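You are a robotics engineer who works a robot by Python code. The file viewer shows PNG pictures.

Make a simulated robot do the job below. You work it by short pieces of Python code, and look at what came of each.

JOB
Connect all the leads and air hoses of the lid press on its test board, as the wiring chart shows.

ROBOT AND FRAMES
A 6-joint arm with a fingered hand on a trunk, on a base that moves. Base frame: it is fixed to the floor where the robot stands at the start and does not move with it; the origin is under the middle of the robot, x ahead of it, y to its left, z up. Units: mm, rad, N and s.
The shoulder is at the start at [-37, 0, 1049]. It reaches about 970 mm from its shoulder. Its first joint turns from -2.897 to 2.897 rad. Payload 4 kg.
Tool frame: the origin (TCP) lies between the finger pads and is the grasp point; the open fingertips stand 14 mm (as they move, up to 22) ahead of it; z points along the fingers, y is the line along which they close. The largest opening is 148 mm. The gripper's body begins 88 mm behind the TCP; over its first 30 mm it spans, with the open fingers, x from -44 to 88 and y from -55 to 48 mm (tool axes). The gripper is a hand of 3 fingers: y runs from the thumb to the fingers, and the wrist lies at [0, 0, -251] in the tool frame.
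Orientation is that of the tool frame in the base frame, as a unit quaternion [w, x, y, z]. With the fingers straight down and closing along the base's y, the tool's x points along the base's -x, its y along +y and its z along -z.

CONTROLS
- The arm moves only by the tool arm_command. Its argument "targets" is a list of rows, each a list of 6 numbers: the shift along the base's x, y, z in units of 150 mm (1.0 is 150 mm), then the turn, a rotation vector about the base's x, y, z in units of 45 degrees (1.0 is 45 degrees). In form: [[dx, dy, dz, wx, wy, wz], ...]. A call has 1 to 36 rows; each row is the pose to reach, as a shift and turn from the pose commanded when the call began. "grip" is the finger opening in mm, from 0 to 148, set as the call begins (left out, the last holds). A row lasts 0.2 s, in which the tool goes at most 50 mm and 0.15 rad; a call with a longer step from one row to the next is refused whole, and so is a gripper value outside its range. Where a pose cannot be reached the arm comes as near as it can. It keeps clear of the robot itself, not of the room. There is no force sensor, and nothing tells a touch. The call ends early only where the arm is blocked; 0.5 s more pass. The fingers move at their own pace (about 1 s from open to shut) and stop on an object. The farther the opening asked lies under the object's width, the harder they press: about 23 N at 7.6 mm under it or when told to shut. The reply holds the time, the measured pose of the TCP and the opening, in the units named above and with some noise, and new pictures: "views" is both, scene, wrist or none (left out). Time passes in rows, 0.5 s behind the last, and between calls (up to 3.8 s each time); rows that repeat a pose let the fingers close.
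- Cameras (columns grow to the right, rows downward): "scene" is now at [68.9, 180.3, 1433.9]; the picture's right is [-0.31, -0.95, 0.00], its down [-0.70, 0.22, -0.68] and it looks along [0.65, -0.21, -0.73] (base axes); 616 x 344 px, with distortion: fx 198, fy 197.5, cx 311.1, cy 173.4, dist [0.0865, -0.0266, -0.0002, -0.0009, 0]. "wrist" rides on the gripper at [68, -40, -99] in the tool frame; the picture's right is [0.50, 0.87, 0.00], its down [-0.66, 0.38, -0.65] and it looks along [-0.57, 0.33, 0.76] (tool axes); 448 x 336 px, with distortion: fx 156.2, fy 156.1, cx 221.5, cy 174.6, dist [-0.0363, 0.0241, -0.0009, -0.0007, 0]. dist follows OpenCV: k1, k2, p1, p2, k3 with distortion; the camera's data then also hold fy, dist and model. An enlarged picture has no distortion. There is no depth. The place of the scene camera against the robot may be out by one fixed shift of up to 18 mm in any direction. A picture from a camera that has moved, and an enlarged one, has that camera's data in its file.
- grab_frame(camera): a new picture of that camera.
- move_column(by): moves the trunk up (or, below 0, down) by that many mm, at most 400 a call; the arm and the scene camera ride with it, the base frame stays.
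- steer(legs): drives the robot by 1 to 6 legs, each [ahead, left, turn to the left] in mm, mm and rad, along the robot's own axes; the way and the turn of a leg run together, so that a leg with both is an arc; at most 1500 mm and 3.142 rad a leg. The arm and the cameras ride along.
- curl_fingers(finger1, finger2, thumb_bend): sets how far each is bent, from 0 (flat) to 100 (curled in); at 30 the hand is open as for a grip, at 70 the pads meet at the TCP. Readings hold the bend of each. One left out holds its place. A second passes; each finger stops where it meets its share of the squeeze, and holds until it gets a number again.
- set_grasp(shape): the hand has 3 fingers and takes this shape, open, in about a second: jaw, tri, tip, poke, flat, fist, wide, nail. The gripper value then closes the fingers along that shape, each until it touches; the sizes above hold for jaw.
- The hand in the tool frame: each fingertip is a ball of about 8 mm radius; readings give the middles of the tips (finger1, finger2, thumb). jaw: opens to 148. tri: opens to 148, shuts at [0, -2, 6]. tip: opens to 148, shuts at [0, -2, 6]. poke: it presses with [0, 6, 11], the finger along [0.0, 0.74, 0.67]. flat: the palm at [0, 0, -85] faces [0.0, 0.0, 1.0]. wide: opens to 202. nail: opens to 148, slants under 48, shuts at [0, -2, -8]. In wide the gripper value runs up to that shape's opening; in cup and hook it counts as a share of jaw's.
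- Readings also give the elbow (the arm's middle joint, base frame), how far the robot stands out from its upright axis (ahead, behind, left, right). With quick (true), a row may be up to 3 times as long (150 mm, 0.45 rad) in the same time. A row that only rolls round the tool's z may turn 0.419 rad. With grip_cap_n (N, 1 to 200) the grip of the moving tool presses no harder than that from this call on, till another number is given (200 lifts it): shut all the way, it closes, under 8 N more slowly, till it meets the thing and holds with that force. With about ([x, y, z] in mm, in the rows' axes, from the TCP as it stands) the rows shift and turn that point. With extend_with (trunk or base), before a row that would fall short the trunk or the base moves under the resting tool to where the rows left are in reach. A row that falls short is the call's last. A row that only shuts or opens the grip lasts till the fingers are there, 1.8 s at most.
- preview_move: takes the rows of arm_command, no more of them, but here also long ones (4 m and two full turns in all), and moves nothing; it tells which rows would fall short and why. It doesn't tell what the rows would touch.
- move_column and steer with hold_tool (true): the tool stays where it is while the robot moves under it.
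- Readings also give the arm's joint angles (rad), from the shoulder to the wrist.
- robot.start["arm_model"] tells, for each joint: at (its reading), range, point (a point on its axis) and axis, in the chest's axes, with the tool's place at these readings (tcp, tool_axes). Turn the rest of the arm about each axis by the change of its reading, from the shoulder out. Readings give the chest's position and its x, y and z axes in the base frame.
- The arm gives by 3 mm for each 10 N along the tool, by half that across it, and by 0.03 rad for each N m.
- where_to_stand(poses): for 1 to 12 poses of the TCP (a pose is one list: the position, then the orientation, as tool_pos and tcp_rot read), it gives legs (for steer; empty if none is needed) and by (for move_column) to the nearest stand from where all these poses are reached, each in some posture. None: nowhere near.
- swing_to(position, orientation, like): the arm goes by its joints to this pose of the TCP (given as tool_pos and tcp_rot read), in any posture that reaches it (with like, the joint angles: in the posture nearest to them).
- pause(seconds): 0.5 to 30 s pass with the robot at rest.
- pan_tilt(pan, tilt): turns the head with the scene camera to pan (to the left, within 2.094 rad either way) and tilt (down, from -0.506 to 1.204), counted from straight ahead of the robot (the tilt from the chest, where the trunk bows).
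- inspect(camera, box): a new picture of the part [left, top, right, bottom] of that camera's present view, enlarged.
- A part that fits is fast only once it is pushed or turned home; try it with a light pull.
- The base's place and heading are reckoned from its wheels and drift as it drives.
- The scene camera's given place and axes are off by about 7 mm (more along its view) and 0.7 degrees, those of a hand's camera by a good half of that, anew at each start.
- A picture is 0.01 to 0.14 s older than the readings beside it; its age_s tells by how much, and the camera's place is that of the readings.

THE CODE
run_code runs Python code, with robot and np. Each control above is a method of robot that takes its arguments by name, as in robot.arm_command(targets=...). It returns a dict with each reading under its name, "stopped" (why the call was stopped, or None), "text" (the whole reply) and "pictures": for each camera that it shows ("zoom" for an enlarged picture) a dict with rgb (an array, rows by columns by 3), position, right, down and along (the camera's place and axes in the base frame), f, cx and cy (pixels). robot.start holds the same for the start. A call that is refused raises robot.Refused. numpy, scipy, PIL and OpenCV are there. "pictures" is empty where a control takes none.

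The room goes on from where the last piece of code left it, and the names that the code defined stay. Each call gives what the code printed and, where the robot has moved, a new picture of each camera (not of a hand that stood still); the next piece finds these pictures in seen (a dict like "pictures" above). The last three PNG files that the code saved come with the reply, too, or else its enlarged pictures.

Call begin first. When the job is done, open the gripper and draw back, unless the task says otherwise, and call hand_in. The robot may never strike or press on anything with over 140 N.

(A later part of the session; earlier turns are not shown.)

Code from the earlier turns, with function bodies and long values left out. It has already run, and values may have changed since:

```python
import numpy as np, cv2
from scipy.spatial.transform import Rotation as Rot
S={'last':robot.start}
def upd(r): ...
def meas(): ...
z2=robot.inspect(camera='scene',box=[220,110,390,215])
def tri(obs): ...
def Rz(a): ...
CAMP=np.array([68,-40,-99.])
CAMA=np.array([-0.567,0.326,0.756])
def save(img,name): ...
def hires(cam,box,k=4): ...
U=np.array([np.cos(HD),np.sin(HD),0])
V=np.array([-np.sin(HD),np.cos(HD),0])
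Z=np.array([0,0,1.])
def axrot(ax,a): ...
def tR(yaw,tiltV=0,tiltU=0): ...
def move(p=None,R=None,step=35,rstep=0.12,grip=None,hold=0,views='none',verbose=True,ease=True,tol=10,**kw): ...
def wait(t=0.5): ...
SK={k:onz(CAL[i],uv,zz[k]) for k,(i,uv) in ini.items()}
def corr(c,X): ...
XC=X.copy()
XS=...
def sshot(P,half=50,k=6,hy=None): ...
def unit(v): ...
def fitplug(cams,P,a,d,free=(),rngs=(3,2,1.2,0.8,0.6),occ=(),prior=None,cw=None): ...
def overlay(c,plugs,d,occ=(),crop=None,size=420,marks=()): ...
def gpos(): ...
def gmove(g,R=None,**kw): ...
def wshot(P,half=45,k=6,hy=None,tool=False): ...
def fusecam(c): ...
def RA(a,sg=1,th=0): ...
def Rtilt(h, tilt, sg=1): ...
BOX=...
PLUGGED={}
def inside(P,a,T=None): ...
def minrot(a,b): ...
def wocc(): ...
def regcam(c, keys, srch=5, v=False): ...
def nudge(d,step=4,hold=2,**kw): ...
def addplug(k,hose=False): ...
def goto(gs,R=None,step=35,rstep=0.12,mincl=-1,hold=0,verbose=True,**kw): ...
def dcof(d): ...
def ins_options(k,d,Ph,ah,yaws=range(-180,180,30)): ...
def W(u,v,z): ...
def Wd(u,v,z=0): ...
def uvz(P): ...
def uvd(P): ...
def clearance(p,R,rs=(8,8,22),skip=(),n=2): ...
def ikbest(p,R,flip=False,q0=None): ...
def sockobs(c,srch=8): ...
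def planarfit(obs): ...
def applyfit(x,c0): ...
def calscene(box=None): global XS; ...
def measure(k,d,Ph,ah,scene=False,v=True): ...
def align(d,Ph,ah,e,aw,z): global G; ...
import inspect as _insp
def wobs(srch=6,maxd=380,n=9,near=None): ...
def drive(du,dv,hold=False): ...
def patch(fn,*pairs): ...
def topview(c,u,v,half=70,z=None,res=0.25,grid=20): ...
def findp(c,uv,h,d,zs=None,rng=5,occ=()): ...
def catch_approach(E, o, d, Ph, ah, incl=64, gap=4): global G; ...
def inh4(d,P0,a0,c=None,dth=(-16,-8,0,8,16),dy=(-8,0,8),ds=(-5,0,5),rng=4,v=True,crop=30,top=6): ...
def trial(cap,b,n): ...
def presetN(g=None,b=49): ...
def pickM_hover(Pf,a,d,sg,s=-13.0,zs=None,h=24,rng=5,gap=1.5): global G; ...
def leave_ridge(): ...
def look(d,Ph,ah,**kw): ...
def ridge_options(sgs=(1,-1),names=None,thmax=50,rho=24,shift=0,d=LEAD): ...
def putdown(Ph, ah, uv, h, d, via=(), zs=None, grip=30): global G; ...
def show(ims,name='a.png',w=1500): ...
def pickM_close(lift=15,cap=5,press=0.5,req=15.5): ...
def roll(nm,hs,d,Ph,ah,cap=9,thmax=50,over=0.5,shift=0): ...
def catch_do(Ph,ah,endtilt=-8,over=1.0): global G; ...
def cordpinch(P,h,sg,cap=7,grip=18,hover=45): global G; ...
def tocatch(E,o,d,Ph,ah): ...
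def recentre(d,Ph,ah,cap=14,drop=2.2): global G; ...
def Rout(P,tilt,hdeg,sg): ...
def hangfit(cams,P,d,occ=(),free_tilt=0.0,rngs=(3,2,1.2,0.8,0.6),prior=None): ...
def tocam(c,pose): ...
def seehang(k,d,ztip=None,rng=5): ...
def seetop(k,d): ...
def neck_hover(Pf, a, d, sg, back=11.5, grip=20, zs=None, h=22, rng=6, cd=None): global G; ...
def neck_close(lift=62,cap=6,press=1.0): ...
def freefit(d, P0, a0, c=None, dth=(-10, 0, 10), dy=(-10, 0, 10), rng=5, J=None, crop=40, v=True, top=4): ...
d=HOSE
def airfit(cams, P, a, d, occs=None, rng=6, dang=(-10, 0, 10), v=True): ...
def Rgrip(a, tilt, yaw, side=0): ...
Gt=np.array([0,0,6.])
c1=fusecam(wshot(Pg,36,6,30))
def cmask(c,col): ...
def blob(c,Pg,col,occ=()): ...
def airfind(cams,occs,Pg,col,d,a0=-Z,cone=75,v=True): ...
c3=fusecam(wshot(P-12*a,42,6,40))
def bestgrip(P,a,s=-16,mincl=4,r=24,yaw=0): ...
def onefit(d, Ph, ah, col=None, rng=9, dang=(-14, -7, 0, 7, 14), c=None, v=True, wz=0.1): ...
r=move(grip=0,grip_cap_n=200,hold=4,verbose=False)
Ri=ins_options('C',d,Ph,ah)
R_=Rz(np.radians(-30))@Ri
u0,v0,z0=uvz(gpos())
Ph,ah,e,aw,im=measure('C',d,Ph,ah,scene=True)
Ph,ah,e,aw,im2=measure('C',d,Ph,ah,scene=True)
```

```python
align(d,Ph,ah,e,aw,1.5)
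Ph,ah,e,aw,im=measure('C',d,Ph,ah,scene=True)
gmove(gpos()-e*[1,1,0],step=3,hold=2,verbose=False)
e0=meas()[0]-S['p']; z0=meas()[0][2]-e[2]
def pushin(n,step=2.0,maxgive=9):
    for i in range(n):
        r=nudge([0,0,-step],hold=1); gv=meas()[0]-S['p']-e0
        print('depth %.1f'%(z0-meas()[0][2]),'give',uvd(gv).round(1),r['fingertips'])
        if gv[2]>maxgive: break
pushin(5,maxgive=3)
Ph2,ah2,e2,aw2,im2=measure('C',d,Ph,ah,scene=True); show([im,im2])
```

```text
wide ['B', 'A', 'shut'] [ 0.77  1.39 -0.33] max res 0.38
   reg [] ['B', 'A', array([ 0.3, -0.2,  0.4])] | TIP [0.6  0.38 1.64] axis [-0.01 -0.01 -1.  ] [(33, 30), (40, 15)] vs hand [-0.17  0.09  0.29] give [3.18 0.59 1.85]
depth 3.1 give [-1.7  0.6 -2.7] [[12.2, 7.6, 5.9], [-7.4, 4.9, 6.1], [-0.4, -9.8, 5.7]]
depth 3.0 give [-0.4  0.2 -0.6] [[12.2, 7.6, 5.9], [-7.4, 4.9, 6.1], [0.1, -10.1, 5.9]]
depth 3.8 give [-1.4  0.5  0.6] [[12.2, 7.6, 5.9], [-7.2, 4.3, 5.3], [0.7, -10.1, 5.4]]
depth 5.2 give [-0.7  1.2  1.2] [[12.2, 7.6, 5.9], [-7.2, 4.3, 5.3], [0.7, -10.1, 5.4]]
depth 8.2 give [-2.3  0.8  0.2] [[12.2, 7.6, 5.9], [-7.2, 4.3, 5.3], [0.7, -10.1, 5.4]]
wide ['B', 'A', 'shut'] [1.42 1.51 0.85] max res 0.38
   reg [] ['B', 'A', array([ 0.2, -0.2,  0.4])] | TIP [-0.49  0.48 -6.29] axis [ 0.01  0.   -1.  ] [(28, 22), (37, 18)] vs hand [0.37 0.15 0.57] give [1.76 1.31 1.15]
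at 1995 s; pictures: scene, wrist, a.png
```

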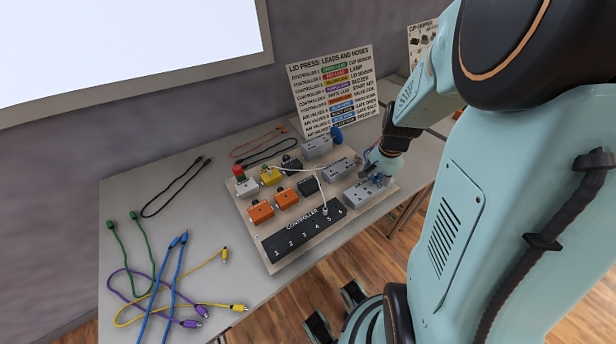

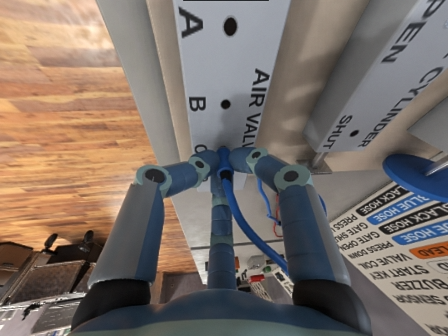

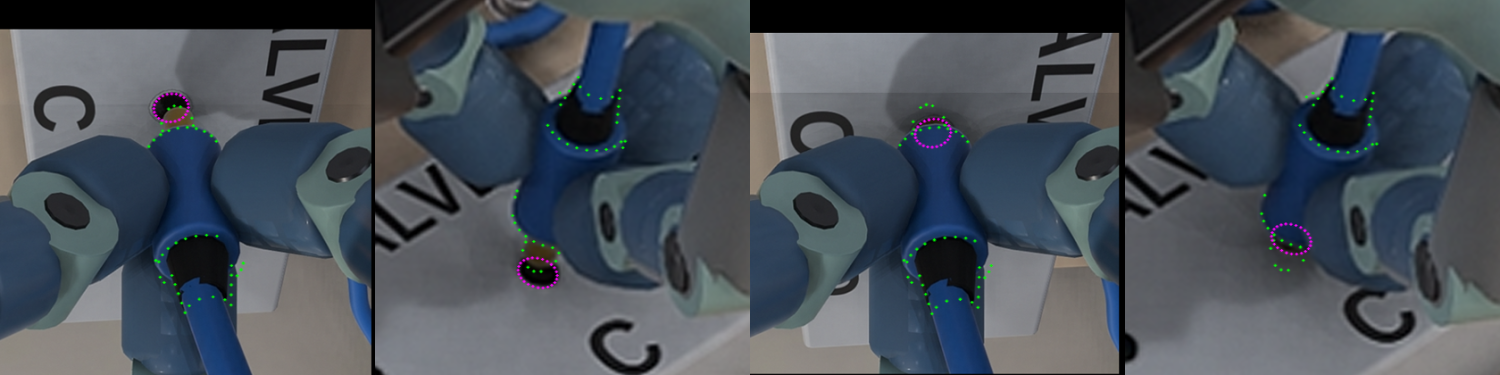

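```python
e0=np.array([2.3,0.8,0.6])
pushin(7,maxgive=7)
Ph2,ah2,e2,aw2,im2=measure('C',d,Ph2,ah2,scene=True); show([im2]); print(Ph2,ah2)
```

```text
depth 9.3 give [0.2 0.1 1.4] [[12.2, 7.6, 5.9], [-7.7, 4.5, 4.7], [0.7, -10.1, 5.4]]
depth 10.2 give [0.5 1.2 2.5] [[12.2, 7.6, 5.9], [-7.7, 4.5, 4.7], [0.7, -10.1, 5.4]]
depth 10.8 give [-0.2 -0.6  3.9] [[12.2, 7.6, 5.9], [-7.7, 4.5, 4.7], [0.7, -10.1, 5.4]]
depth 13.4 give [ 1.5 -0.4  3.3] [[12.2, 7.6, 5.9], [-7.8, 5.3, 5.5], [0.7, -10.1, 5.4]]
depth 16.1 give [-0.7  0.4  2.6] [[12.2, 7.6, 5.9], [-7.5, 5.4, 5.3], [0.7, -10.1, 5.4]]
depth 16.5 give [-0.6  0.2  4.2] [[12.2, 7.6, 5.9], [-7.5, 5.4, 5.3], [0.7, -10.1, 5.4]]
depth 16.4 give [-0.6 -1.4  6.3] [[12.4, 8.8, 6.1], [-7.5, 5.4, 5.3], [0.2, -9.2, 4.3]]
wide ['B', 'A', 'shut'] [1.38 1.35 0.89] max res 0.47
   reg [] ['B', 'A', array([ 0.2, -0.2,  0.4])] | TIP [ -0.13  -1.18 -14.86] axis [-0.01 -0.03 -1.  ] [(38, 33), (36, 26)] vs hand [ 0.15 -0.77 -0.03] give [ 1.36 -0.39  6.95]
[ 3.47 -0.47 19.34] [ 0.04 -0.15  0.99]
at 2005 s; pictures: scene, wrist, a.png
```

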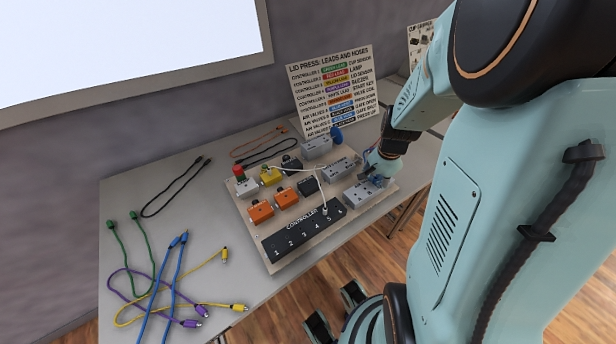

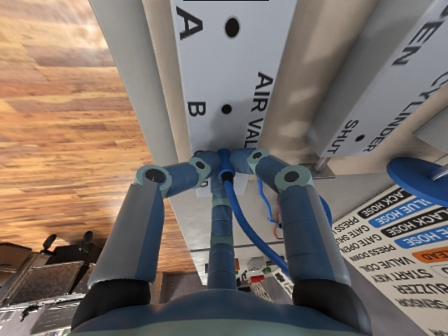

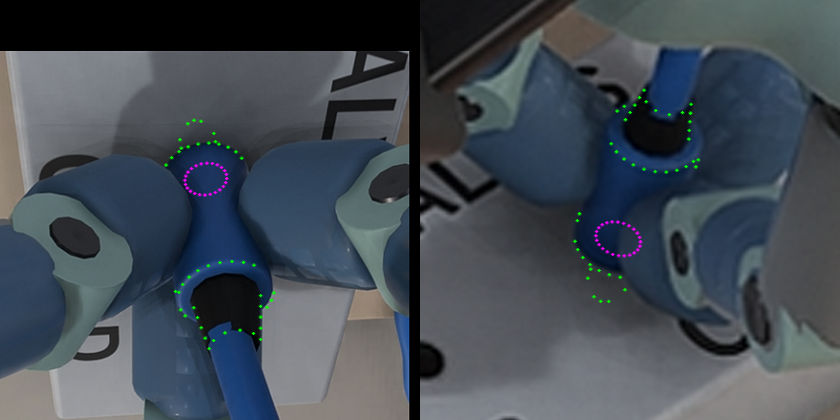

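```python
for dz in (5,2,2):
    r=nudge([0,0,dz],hold=1); print('depth %.1f'%(z0-meas()[0][2]),uvd(meas()[0]-S['p']-e0).round(1))
r=nudge([0,0,-3],hold=1)
move(grip=32,hold=3,verbose=False); addplug('C')
cs1=sshot(SK['C']+[0,0,15],40,6,28); cs1,ii=regcam(cs1,['B','A'],srch=4)
cw1=fusecam(wshot(SK['C']+[0,0,15],40,6,40))
Pm=SK['C']+[0,0,0.]
show([overlay(cs1,[(Pm,-Z)],d,crop=34),overlay(cw1,[(Pm,-Z)],d,wocc(),crop=34)])
```

```text
depth 15.4 [ 0.1 -1.5  2.3]
depth 15.3 [-0.  -1.6  0.4]
depth 13.9 [-0.1  0.3 -0.2]
at 2011 s; pictures: scene, wrist, a.png
```

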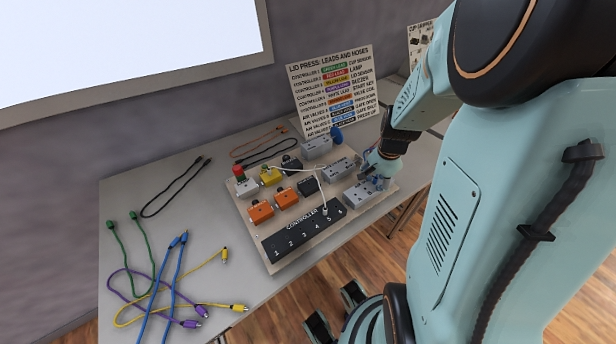

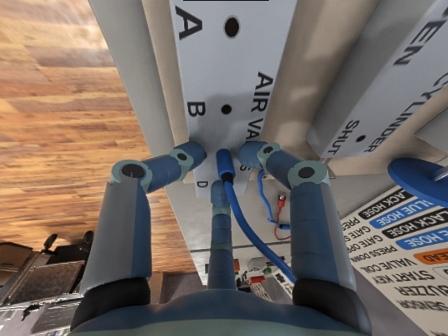

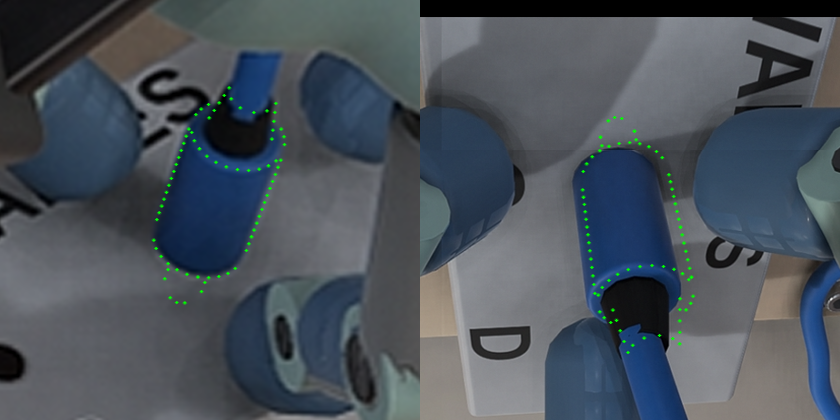

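```python
r=move(grip=0,grip_cap_n=8,hold=5,verbose=False); r=move(grip=0,grip_cap_n=200,hold=3,verbose=False); print(r['fingertips'])
zc=S['p'][2]
for dz in (0,2,2,1.5,-5.5,-3,-2,5):
    r=nudge([0,0,dz],hold=2); print('cmd %.1f depth %.1f'%(S['p'][2]-zc,z0-meas()[0][2]),uvd(meas()[0]-S['p']-e0).round(1),r['fingertips'])
move(grip=32,hold=3,verbose=False)
cs1=sshot(SK['C']+[0,0,15],40,6,28); cs1,ii=regcam(cs1,['B','A'],srch=4)
P_,a_,_,info=fitplug([cs1],Pm,-Z,d,prior=lambda P_,a_:list((P_-Pm)[:2]*3)+list(a_[:2]*30),rngs=(2,1.2,0.8)); print(uvd(P_-Pm),info)
show([overlay(cs1,[(P_,a_)],d,crop=34)])
```

```text
[[13.9, 9.1, 5.7], [-8.6, 3.8, 5.2], [0.1, -9.5, 5.8]]
cmd 0.0 depth 16.2 [-0.8 -1.   0.5] [[14.4, 7.7, 6.0], [-8.6, 3.8, 5.2], [0.1, -9.5, 5.8]]
cmd 2.0 depth 16.6 [ 0.6 -0.8 -1.9] [[14.4, 7.7, 6.0], [-8.6, 3.8, 5.2], [0.1, -9.5, 5.8]]
cmd 4.0 depth 15.8 [-0.2 -1.2 -3.1] [[14.4, 7.7, 6.0], [-7.2, 4.4, 5.1], [0.1, -9.5, 5.8]]
cmd 5.5 depth 14.4 [-0.1 -1.  -3.2] [[12.8, 6.8, 5.4], [-7.2, 4.4, 5.1], [0.1, -9.5, 5.8]]
cmd 0.0 depth 16.0 [-0.5 -0.3  0.7] [[14.0, 7.7, 6.1], [-7.2, 4.4, 5.1], [0.1, -9.5, 5.8]]
cmd -3.0 depth 16.5 [-0.4 -0.1  3.2] [[14.5, 8.0, 5.1], [-7.2, 4.4, 5.1], [0.1, -9.5, 5.8]]
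cmd -5.0 depth 16.7 [0.  0.9 5. ] [[14.5, 8.0, 5.1], [-7.2, 4.4, 5.1], [0.1, -9.5, 5.8]]
cmd 0.0 depth 16.3 [0.1 1.1 0.4] [[14.5, 8.0, 5.1], [-7.2, 4.4, 5.1], [0.1, -9.5, 5.8]]
[0.22 0.06 1.32] [(68, 49)]
at 2028 s; pictures: scene, wrist, a.png
```

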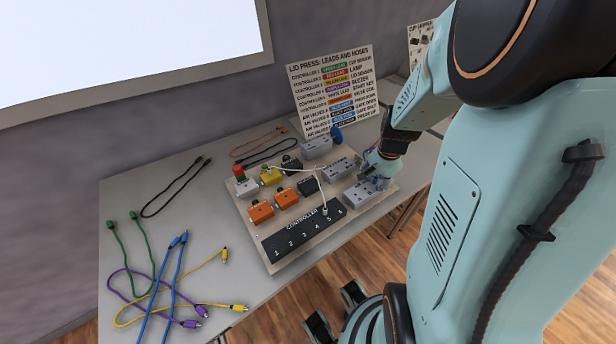

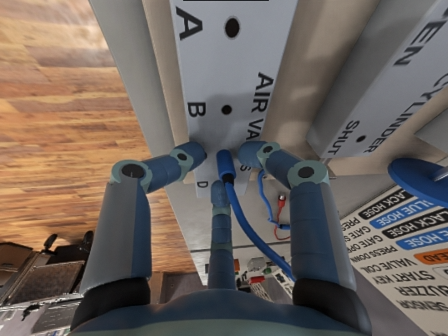

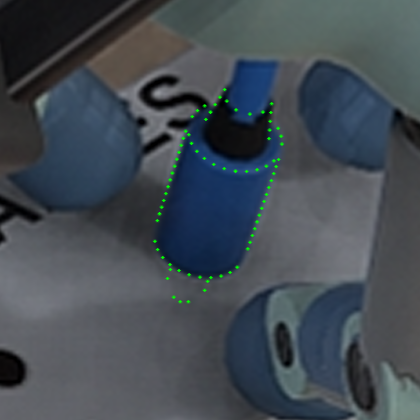

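```python
G=Gt.copy()
move(grip=50,hold=1,verbose=False)
nudge([0,0,50],step=15,hold=0); nudge(-S['R'][:,1]*45+[0,0,40],step=20,hold=0)
Rl=tR(0)
for y in range(-180,180,45):
    R_=tR(y); print(y,uvd(R_@CAMA).round(2),uvd(-R_[:,1]).round(1))
cs1=sshot(W(520,-130,860),90,3,55); save(topview(cs1,540,-130,210,res=0.5,grid=50),'b.png')
cs2=sshot(SK['C']+[0,0,15],40,6,28); show([cs2['rgb']])
```

```text
-180 [-0.46 -0.46 -0.76] [-0.3  1.  -0. ]
-135 [-0.   -0.65 -0.76] [-0.9  0.5 -0. ]
-90 [ 0.46 -0.46 -0.76] [-1.  -0.3 -0. ]
-45 [ 0.65 -0.   -0.76] [-0.5 -0.9 -0. ]
0 [ 0.46  0.46 -0.76] [ 0.3 -1.  -0. ]
45 [ 0.    0.65 -0.76] [ 0.9 -0.5 -0. ]
90 [-0.46  0.46 -0.76] [ 1.   0.3 -0. ]
135 [-0.65  0.   -0.76] [ 0.5  0.9 -0. ]
at 2033 s; pictures: scene, wrist, b.png, a.png
```

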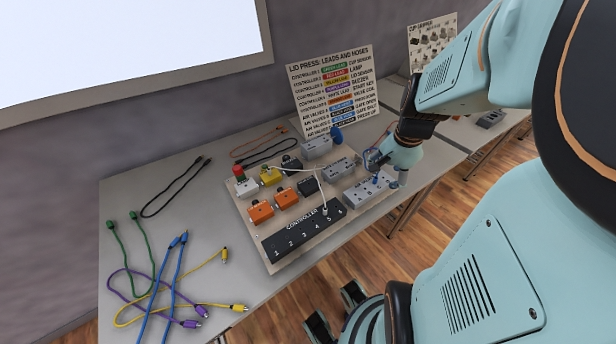

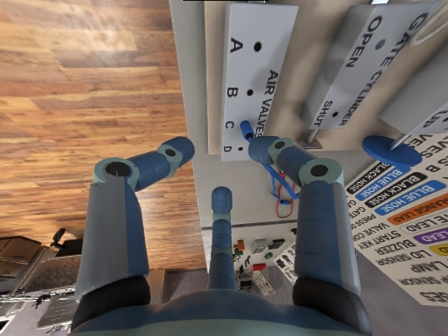

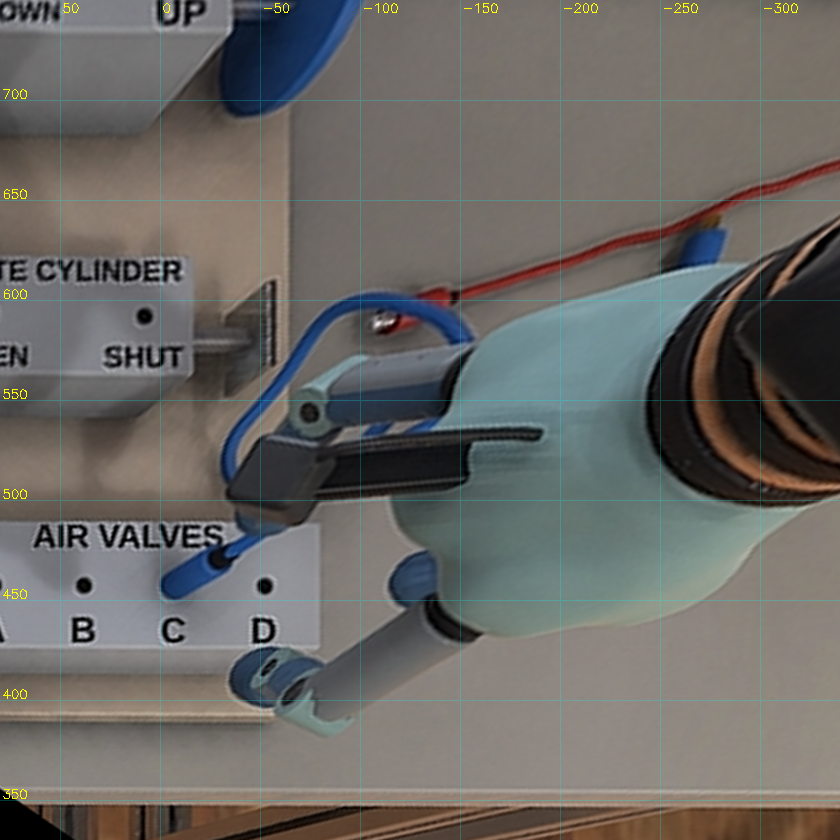

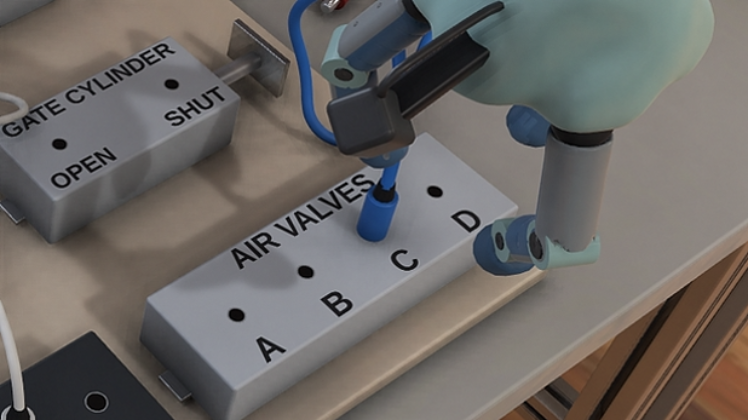

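```python
z1=hires('wrist',[190,90,340,220],4)
nudge(-S['R'][:,1]*25+[0,0,25],step=15,hold=1)
z2=hires('wrist',[190,90,340,220],4); cs2=sshot(SK['C']+[0,0,55],50,5,38)
show([z1['rgb'],z2['rgb'],cs2['rgb']]); print(uvz(gpos()))
```

```text
!! stopped None err [10.56 -6.66 -7.64] [0. 0. 0.]
clock: 2033.8
tool_pos: [384.1, -46.4, 1012.0]
tcp_rot: [0.088, 0.914, 0.397, -0.003]
grip_width: 51.0
shape: jaw
bend: [56.0, 57.0, 56.0]
fingertips: [[28.8, 15.4, 5.8], [-28.3, 16.6, 5.3], [0.3, -33.2, 5.9]]
joint angles: [0.806, -0.265, 0.0, 2.313, 0.145, 0.799, -0.386]
elbow: [236.8, 271.6, 1423.1]
out of reach, approached as far as the arm can: row 4 (row 4: the arm would meet the robot's body; short by 6.0 mm and 0.0 rad)
joints allow a turn about the tool's z of: [3.316, -2.618]
trunk travel left (down, up): [-199.0, 118.0]
robot x, y, heading: [234.0, 225.0, -0.26]
stands out: [273.0, 309.0, 358.0, 290.0]
chest position: [171.8, 243.5, 1053.3]
chest axes: [[0.9505, -0.2539, -0.1792], [0.2581, 0.9661, 0.0], [0.1732, -0.0463, 0.9838]]
head pan, tilt: [-0.599, 0.852]
Traceback (most recent call last):
  File "code262", line 2, in <module>
    nudge(-S['R'][:,1]*25+[0,0,25],step=15,hold=1)
    ~~~~~^^^^^^^^^^^^^^^^^^^^^^^^^^^^^^^^^^^^^^^^^
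  File "code80", line 3, in nudge
    def nudge(d,step=4,hold=2,**kw): return move(S['p']+np.array(d,float),step=step,hold=hold,verbose=False,**kw)
                                            ~~~~^^^^^^^^^^^^^^^^^^^^^^^^^^^^^^^^^^^^^^^^^^^^^^^^^^^^^^^^^^^^^^^^^
  File "code12", line 32, in move
    raise Stop()
Stop
at 2034 s; pictures: scene, wrist, 3369_zoom.png, 3370_zoom.png, 3371_zoom.png
```

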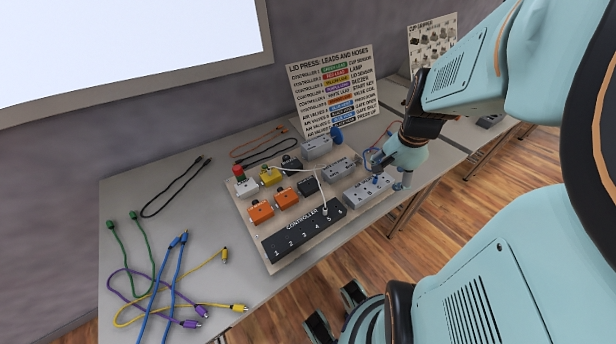

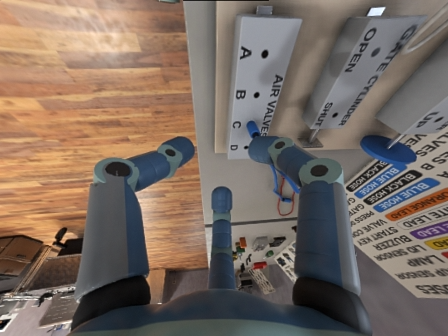

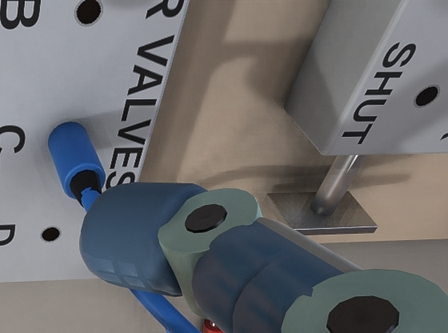

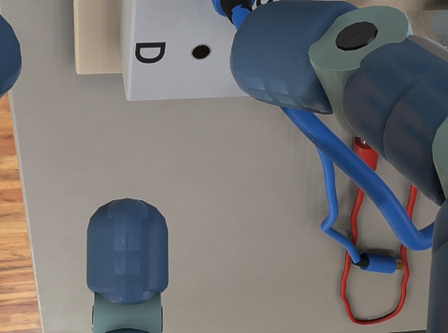

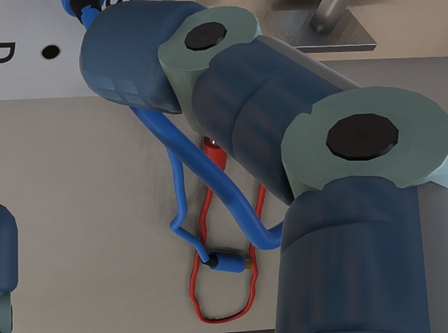

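```python
goto([W(390,-80,1010),W(480,-250,1000),W(560,-290,950)],tR(-45+0),verbose=True)
c1=fusecam(wshot(W(600,-260,857),75,4,60))
save(topview(c1,600,-250,110,res=0.3,grid=20),'b.png')
cs1=sshot(W(500,-100,900),80,3,55); show([cs1['rgb']])
```

```text
Traceback (most recent call last):
  File "code263", line 1, in <module>
    goto([W(390,-80,1010),W(480,-250,1000),W(560,-290,950)],tR(-45+0),verbose=True)
    ~~~~^^^^^^^^^^^^^^^^^^^^^^^^^^^^^^^^^^^^^^^^^^^^^^^^^^^^^^^^^^^^^^^^^^^^^^^^^^^
  File "code89", line 56, in goto
    dense,worst,cl=plango(gs,R); assert cl[0]>=mincl,('clearance',cl)
                   ~~~~~~^^^^^^
  File "code89", line 41, in plango
    assert e<2e-3 and m>0.03,('unreachable',q1,e,m)
           ^^^^^^^^^^^^^^^^^
AssertionError: ('unreachable', array([ 0.96,  1.14,  0.  ,  0.21,  0.15,  1.67, -1.98]), np.float64(0.0104313938937301), np.float64(0.17621195482416946))
at 2034 s; pictures: none, as the robot has not moved
```

```python
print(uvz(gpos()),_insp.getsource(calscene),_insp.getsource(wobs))
drive(-60,0); drive(0,-170)
print(S['last']['robot x, y, heading'] if 'robot x, y, heading' in S['last'] else [k for k in S['last']])
```

```text
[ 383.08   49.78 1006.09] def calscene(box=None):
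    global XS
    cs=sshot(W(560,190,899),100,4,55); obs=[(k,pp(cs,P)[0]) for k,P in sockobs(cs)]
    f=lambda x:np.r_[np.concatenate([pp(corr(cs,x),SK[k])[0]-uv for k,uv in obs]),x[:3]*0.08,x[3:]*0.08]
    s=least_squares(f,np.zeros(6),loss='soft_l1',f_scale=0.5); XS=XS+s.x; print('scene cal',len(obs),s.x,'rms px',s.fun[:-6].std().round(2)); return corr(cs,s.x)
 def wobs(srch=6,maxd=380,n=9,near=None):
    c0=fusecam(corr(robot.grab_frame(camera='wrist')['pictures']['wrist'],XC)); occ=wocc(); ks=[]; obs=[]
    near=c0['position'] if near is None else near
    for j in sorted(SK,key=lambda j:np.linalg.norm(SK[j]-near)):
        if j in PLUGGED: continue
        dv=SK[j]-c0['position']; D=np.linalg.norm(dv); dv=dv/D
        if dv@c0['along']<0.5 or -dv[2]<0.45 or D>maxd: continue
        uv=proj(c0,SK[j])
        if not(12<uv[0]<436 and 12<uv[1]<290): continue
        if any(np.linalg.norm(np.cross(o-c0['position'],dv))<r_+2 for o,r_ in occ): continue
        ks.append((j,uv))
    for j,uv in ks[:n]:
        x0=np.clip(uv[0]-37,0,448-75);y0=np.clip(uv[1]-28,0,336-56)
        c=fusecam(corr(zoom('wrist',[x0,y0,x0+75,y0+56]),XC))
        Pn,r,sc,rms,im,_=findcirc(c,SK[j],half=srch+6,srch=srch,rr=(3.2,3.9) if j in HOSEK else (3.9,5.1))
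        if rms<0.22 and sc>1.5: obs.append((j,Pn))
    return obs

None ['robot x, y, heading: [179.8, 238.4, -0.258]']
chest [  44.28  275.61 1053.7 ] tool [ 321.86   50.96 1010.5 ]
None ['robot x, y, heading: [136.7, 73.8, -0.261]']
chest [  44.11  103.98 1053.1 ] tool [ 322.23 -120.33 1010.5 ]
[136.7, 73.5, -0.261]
at 2039 s; pictures: scene, wrist
```

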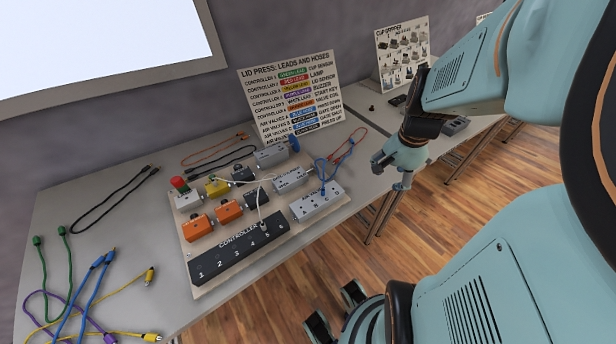

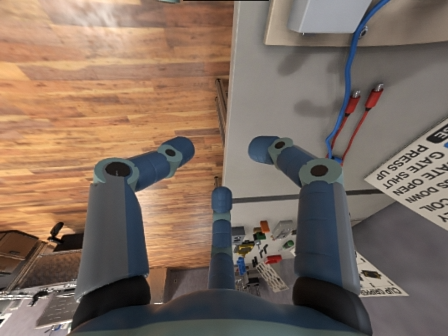

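```python
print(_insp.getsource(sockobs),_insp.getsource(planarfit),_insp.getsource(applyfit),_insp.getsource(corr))
def sreg(apply=True):
    cs=sshot(W(560,190,899),100,4,60); obs=sockobs(cs); x,c0,res=planarfit(obs)
    print('sreg',len(obs),uvd(np.r_[x[:2],0])[:2],'rot %.1f'%x[2],'res',res.round(1))
    if apply: applyfit(x,c0)
sreg()
cs1=sshot(W(540,-150,870),75,5,50); save(topview(cs1,540,-170,200,res=0.5,grid=50),'b.png'); show([cs1['rgb']])
```

```text
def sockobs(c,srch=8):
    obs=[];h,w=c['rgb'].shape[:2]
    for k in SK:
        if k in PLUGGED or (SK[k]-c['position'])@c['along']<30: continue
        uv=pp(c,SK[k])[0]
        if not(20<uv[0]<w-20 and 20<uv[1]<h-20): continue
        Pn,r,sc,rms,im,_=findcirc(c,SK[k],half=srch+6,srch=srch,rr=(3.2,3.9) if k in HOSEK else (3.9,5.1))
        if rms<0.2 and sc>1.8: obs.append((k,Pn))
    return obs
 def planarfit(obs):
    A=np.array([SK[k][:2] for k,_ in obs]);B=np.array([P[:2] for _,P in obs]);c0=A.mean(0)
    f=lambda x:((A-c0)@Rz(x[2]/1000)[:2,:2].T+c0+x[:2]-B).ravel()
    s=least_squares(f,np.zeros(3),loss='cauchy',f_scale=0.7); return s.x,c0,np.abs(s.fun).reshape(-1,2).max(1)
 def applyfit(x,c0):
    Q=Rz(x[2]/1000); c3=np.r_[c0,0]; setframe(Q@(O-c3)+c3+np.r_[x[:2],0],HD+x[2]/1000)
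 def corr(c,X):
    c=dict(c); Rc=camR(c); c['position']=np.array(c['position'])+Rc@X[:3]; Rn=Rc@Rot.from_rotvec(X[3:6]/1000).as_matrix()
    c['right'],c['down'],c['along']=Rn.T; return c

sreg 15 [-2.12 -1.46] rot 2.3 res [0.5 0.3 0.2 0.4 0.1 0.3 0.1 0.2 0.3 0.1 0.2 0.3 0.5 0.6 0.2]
at 2039 s; pictures: b.png, a.png
```

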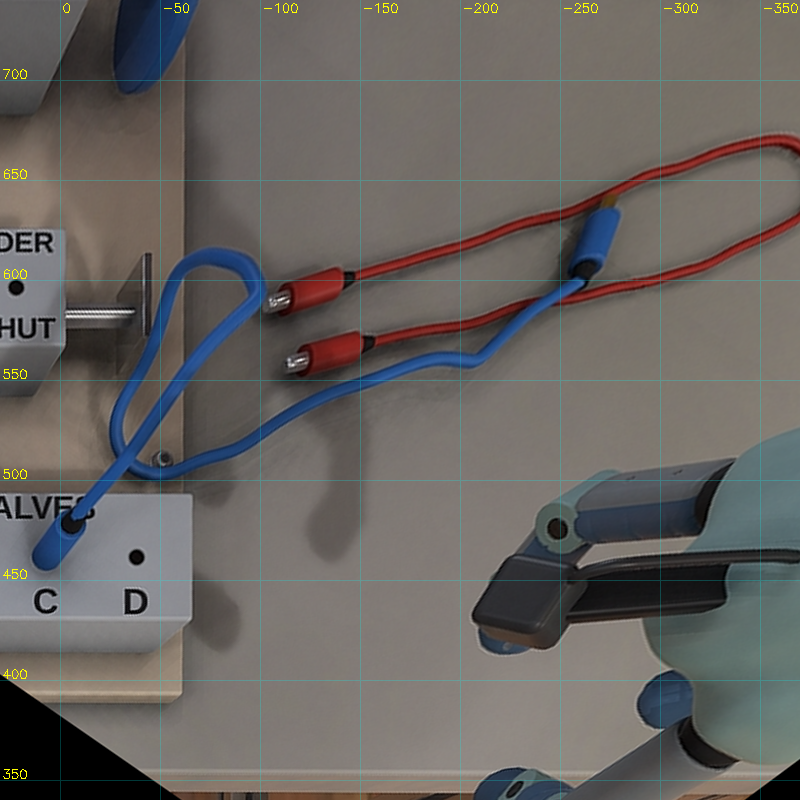

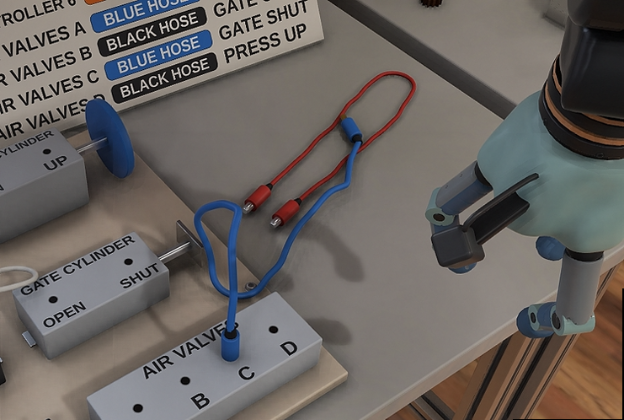

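```python
P,a=findp(cs1,(634,-273),(0.93,-0.37),d)
for sg in (1,-1):
    for nm,p,R_ in [('pick',P+[0,0,10],RA(a,sg)),('mid',W(480,-260,900),RA(-V,sg)),('out',W(255,-200,870),RA(-U,sg)),('down',W(272,-200,780),Rtilt(-U,40,sg)),('down2',W(272,-260,780),Rtilt(-U,40,sg)),('down3',W(272,-260,780),Rtilt(unit(-U-V),45,sg))]:
        q,e,m=ikbest(p,R_); print(sg,nm,'%.3f %.2f'%(e,m),q.round(2))
```

```text
plug [ 629.94 -270.83  857.55] [ 0.94 -0.34  0.  ] [(78, 53)] score 6.7
1 pick 0.000 0.83 [0.61 0.86 0.   0.96 0.11 1.18 1.27]
1 mid 0.000 0.71 [0.76 0.49 0.   1.61 0.16 0.92 2.29]
1 out 0.000 0.11 [ 1.08  0.2   0.    2.31  0.3   0.57 -2.9 ]
1 down 0.000 0.12 [1.41 0.65 0.   2.45 1.69 0.87 1.63]
1 down2 0.000 0.30 [1.43 0.69 0.   2.26 1.54 0.87 1.82]
1 down3 0.000 0.76 [1.39 0.86 0.   1.81 0.84 1.2  1.85]
-1 pick 0.000 0.83 [ 0.61  0.86  0.    0.96  0.11  1.18 -1.87]
-1 mid 0.000 0.96 [ 0.76  0.49  0.    1.61  0.16  0.92 -0.85]
-1 out 0.000 0.26 [1.08 0.2  0.   2.31 0.3  0.57 0.25]
-1 down 0.000 0.12 [ 1.41  0.65  0.    2.45  1.69  0.87 -1.51]
-1 down2 0.000 0.30 [ 1.44  0.69  0.    2.26  1.54  0.87 -1.33]
-1 down3 0.000 0.76 [ 1.39  0.86  0.    1.81  0.84  1.2  -1.29]
at 2039 s; pictures: none, as the robot has not moved
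```

```python
G=Gt.copy(); goto([W(420,-230,980),W(560,-270,950)],RA(a,-1),verbose=False)
presetN(11,b=53)
im=pickM_hover(P,a,d,-1,s=-13,gap=1.0); show([im])
```

```text
preset [[11.0, 6.1, -8.3], [-12.4, 6.0, -8.3], [0.0, -29.0, -1.6]]
plug [ 630.19 -272.74  857.65] [ 0.93 -0.36  0.  ] [(78, 73)] score 7.7
hover corr [ 0.24 -1.7   0.  ] zerr 0.3 clear [(78.9, 'chart', 'f2'), (151.1, 'board', 'f1')]
at 2054 s; pictures: scene, wrist, a.png
```

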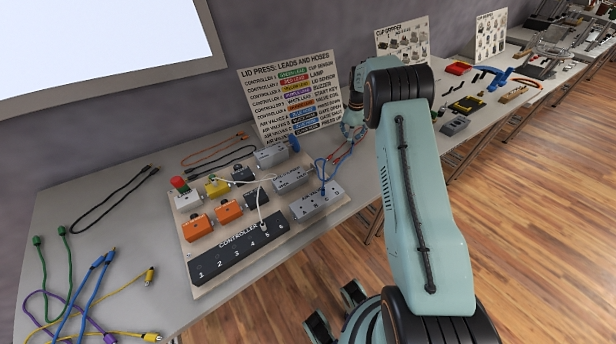

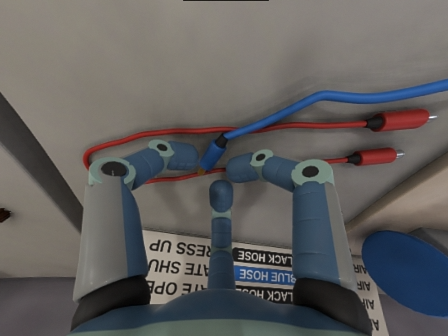

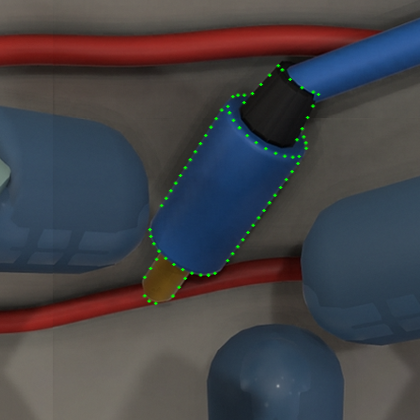

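```python
S['pk']['g']=S['pk']['g']-2.0*S['pk']['a']; S['pk']['s']=-15
Ph,ah,im,c=pickM_close(lift=25); show([im])
```

```text
down [[11.0, 6.1, -8.3], [-12.4, 6.0, -8.3], [0.2, -29.3, -3.4]] [ 1.16  0.52 -0.6 ]
stage1 [[9.9, 6.6, -10.1], [-11.3, 8.1, -10.4], [-0.3, -17.8, -8.7]] 15.7
shut [[8.9, 7.6, -10.2], [-10.2, 6.8, -10.8], [-0.3, -17.8, -8.7]] [ 1.87 -0.61  1.7 ] tip h [10.9 11.5  9.4]
up [[8.9, 7.6, -10.2], [-10.2, 6.8, -10.8], [-0.3, -17.8, -8.7]]
P [-15.3  -4.7  -4.9] a [-1.   -0.02 -0.05] th -3 s [-24.2  -5.  -14.6] perp [-6.5 -6.2 -4.5] D [13.5 12.9 14.1] in [ 0.9  5.6 -5.4] [(41, 31)] sc 6.3
at 2060 s; pictures: scene, wrist, a.png
```

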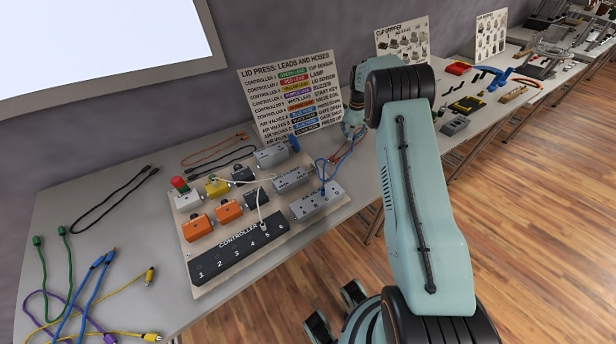

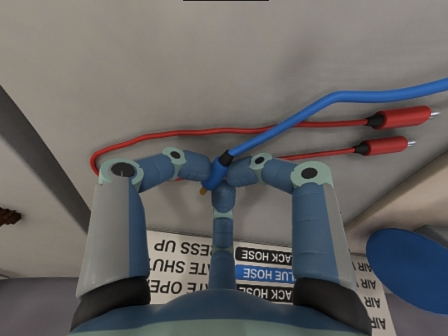

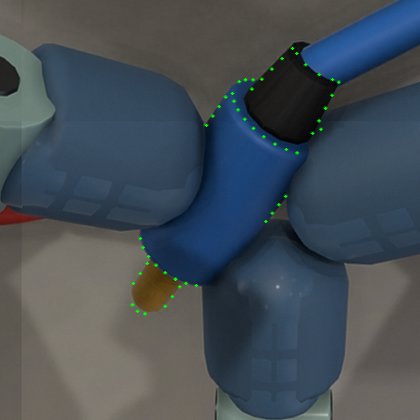

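```python
G=Ph-13*ah
goto([W(570,-300,890),W(470,-300,890)],RA(unit(-V-0.2*U),-1),step=22,verbose=False)
hh=unit(-U-0.35*V)
goto([W(360,-255,885),W(255,-235,865)],RA(hh,-1),step=22,verbose=False); print(S['last']['fingertips'])
goto([W(255,-235,825),W(270,-230,782)],Rtilt(hh,35,-1),step=14,hold=1); print(S['last']['fingertips'])
cs1=sshot(W(370,-190,840),70,4,50); show([cs1['rgb']])
```

```text
[[8.9, 7.6, -10.2], [-8.7, 6.7, -9.6], [-0.3, -17.8, -8.7]]
at [ 270. -230.  782.] err [-1.   -1.33  0.33] grip 14.8 q [ 1.38  0.67  0.    2.19  1.22  0.84 -1.26]
[[8.9, 7.6, -10.2], [-8.7, 6.7, -9.6], [-0.3, -17.8, -8.7]]
at 2069 s; pictures: scene, wrist, a.png
```

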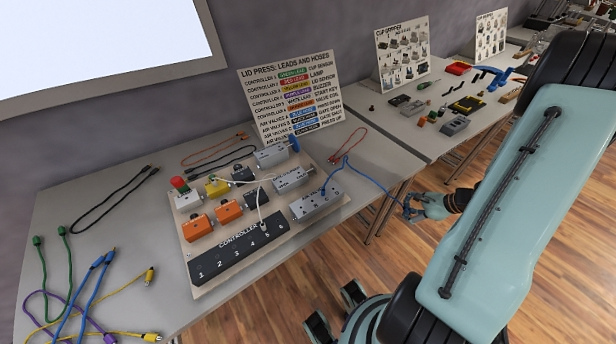

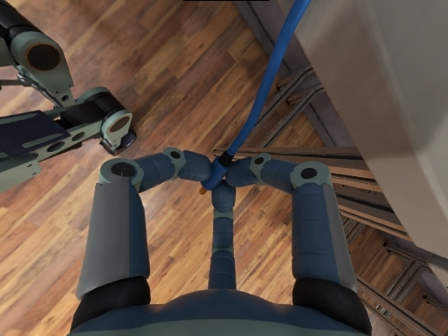

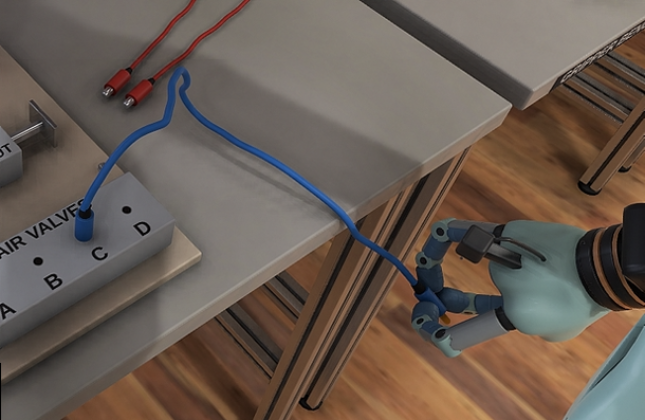

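```python
def hangview(Pg,col,d,v_=None):
    # hand stands outside and above the hanging plug; wrist and scene views
    global G
    G=Gt.copy(); u_,v0,z_=uvz(Pg)
    c1=fusecam(wshot(Pg,62,4,55)); o1=wocc(); cs1=sshot(Pg,36,6,26)
    return airfind([c1,cs1],[o1,()],Pg,col,d)+(c1,o1,cs1)
move(grip=44,hold=3,verbose=False,grip_cap_n=200)
G=Gt.copy(); nudge(-S['R'][:,2]*30,step=15,hold=0)
Rq=RA(V,1); print(uvd(Rq[:,1]))
Rq=Rq if Rq[:,1]@U>0 else RA(V,-1)
goto([W(232,-235,850)],Rq,verbose=True)
upd(robot.set_grasp(shape='jaw')); move(grip=42,hold=3,verbose=False)
gmove(W(240,-225,810),hold=2,verbose=False)
Pg=W(290,-215,760); c1=fusecam(wshot(Pg,62,4,55)); o1=wocc(); cs1=sshot(Pg,36,6,26); show([c1['rgb'],cs1['rgb']])
```

```text
[1. 0. 0.]
at [ 232. -235.  850.] err [ 1.12 -0.38 -0.2 ] grip 42.1 q [ 1.17  0.29  0.    2.25  0.32  0.56 -1.44]
at 2081 s; pictures: scene, wrist, a.png
```

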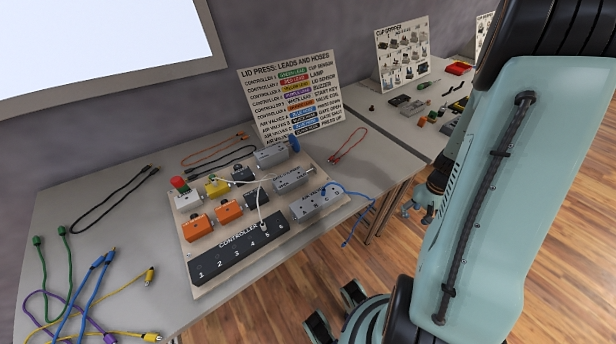

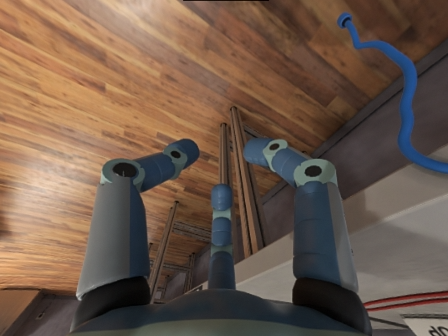

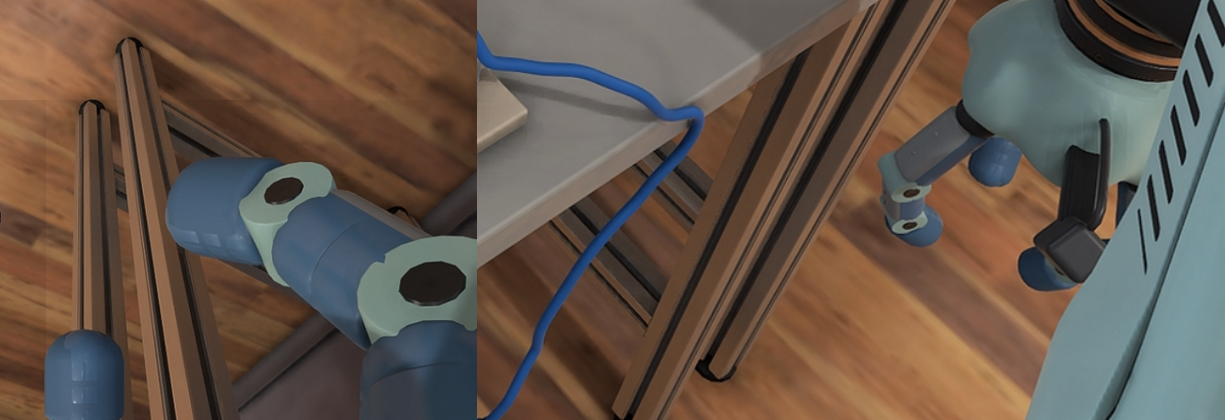

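```python
cA=corr(robot.grab_frame(camera='scene')['pictures']['scene'],XS); cB=fusecam(corr(robot.grab_frame(camera='wrist')['pictures']['wrist'],XC))
Pg,e=tri([(cA,(344,244)),(cB,(345,19))]); print(uvz(Pg),e)
c1=fusecam(wshot(Pg,30,6,22)); o1=wocc(); cs1=sshot(Pg+[0,0,30],36,6,26)
P,a,im=airfind([c1,cs1],[o1,()],Pg,'blue',d); show([im,cs1['rgb']])
g,Rg=bestgrip(P,a,r=24)
print(robot.preview_move(targets=[[float(x) for x in np.r_[(g-Rg@Gt-S['p'])/150,Rot.from_matrix(Rg@S['R'].T).as_rotvec()/(np.pi/4)]]])['text'][-500:])
```

```text
[354.69 -38.31 576.03] [1.56, 1.56]
blobs [7.3, 6.7] [363.   -36.84 575.3 ] [8.21, 8.21]
air [362.24 -35.07 564.07] [ 0.13  0.28 -0.95] pitch 72 [2.63, 2.63] [(36, 21), (73, 54)]
grip tilt -13 th 84 (-20.6, 'table', 'body') ik 0.000 0.30
every row is in reach
fingertips at the last pose, as now bent (base frame): [[357.0, -110.0, 590.0], [346.0, -157.0, 575.0], [311.0, -120.0, 573.0]]
at 2081 s; pictures: scene, wrist, a.png
```

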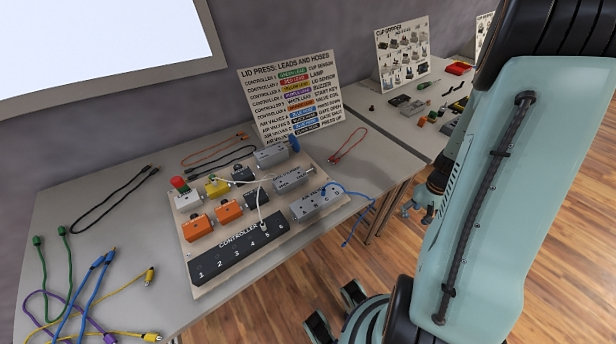

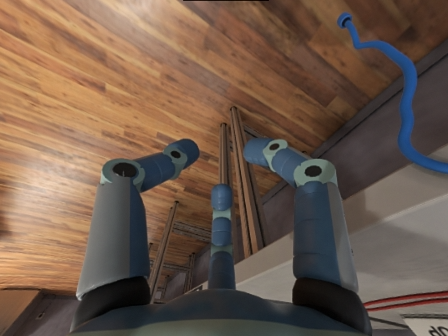

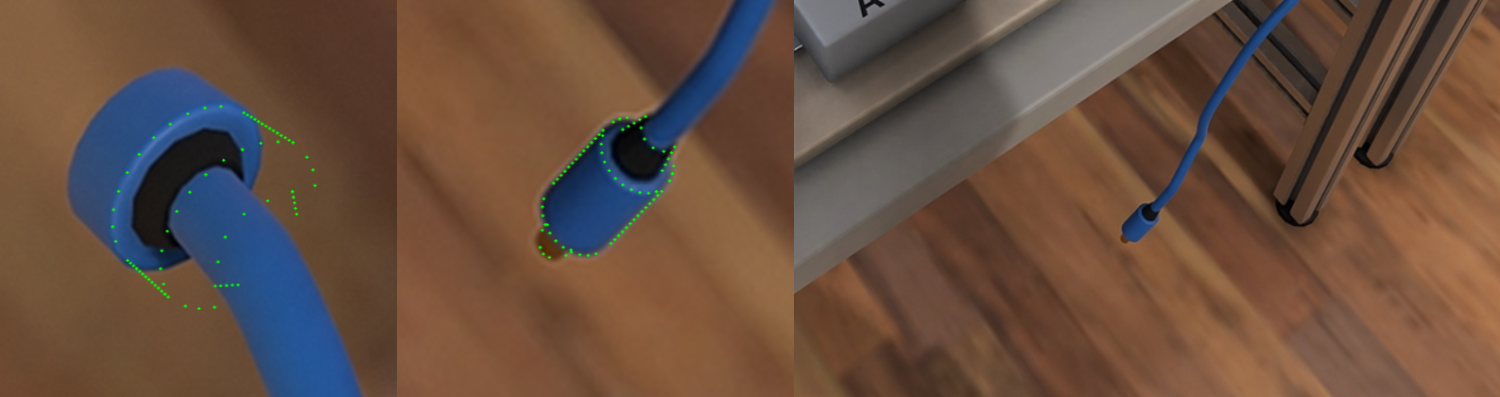

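```python
patch(clearance,("np.maximum(0,Q[:,2]-b[4])]","np.maximum(0,np.maximum(Q[:,2]-b[4],(b[5] if len(b)>5 else -1e4)-Q[:,2]))]"))
BOX['table']=(352,1020,-410,785,851.0,765.0); BOX['board']=BOX['board'][:5]+(850.,)
for k in list(BOX):
    if len(BOX[k])==5: BOX[k]=tuple(float(x) for x in BOX[k])+(850.,)
for k in list(PLUGGED): PLUGGED[k]=tuple(PLUGGED[k][:5])+(860.,)
def addplug(k,hose=False):
    u_,v_,z_=uvz(SK[k]); PLUGGED[k]=(u_-7,u_+7,v_-7,v_+7,z_+36,860.)
BOX['legR']=(365,440,-340,-250,850.,0.); BOX['legL']=(365,440,610,700,850.,0.)
def bestgrip(P,a,s=-16,mincl=5,r=24,yaw=0):
    g=P+s*a; au=uvd(a); bu=np.degrees(np.arcsin(-au[0])); best=None
    for t in np.r_[np.arange(bu,-35,-2.0)]:
        z=Wd(-np.sin(np.radians(t)),0,0)+V*au[1]; z=z-Z*np.sqrt(1-z@z); y=unit(U-z*(z@U)); R_=axrot(z,np.radians(yaw))@np.array([np.cross(y,z),y,z]).T
        cl=clearance(g-R_@Gt,R_,(r,r,r),n=1)[0]
        if cl[0]>=mincl: break
    q,e,m=ikbest(g-R_@Gt,R_); print('grip tilt %.0f th %.0f'%(t,np.degrees(np.arcsin(min(1,a@z)))),cl,'ik %.3f %.2f'%(e,m),q.round(2)); return g,R_
g,Rg=bestgrip(P,a,mincl=10)
goto([W(245,-170,700),g-U*55+[0,0,10]],Rg,step=25,hold=2)
wait(2)
c3=fusecam(wshot(P-12*a,50,6,45)); o3=wocc(); cs1=sshot(P-12*a,30,6,20); show([c3['rgb'],cs1['rgb']])
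```

```text
grip tilt -17 th 80 (10.0, 'table', 'wrist') ik 0.000 0.19 [ 0.72  1.05  0.    2.24  2.07  0.62 -2.82]
Traceback (most recent call last):
  File "code272", line 17, in <module>
    goto([W(245,-170,700),g-U*55+[0,0,10]],Rg,step=25,hold=2)
    ~~~~^^^^^^^^^^^^^^^^^^^^^^^^^^^^^^^^^^^^^^^^^^^^^^^^^^^^^
  File "code89", line 56, in goto
    dense,worst,cl=plango(gs,R); assert cl[0]>=mincl,('clearance',cl)
                   ~~~~~~^^^^^^
  File "code89", line 41, in plango
    assert e<2e-3 and m>0.03,('unreachable',q1,e,m)
           ^^^^^^^^^^^^^^^^^
AssertionError: ('unreachable', array([ 0.85,  1.06,  0.  ,  2.35,  2.1 ,  0.66, -3.01]), np.float64(1.273832785776961e-15), np.float64(-0.0094024423558281))
at 2081 s; pictures: none, as the robot has not moved
```

```python
g,Rg=bestgrip(P,a,mincl=10,yaw=-120)
Rv=minrot(Rg[:,2],-Z)@Rg
goto([W(235,-215,770)],Rv,step=25,rstep=0.14,verbose=True)
goto([W(255,-150,680),g-U*50+[0,0,5]],Rg,step=25,hold=2)
wait(2)
c3=fusecam(wshot(P-12*a,50,6,45)); o3=wocc(); cs1=sshot(P-12*a,30,6,20); show([c3['rgb'],cs1['rgb']])
```

```text
grip tilt -17 th 80 (10.0, 'table', 'wrist') ik 0.000 0.32 [0.72 1.05 0.   2.24 2.07 0.62 1.37]
at [ 235. -215.  770.] err [2.16 0.03 0.5 ] grip 42.3 q [1.1  0.46 0.   2.31 0.53 0.33 2.64]
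at [310.22 -39.57 584.29] err [-0.18  0.64  0.23] grip 42.3 q [0.83 1.07 0.   2.33 2.09 0.65 1.2 ]
at 2094 s; pictures: scene, wrist, a.png
```

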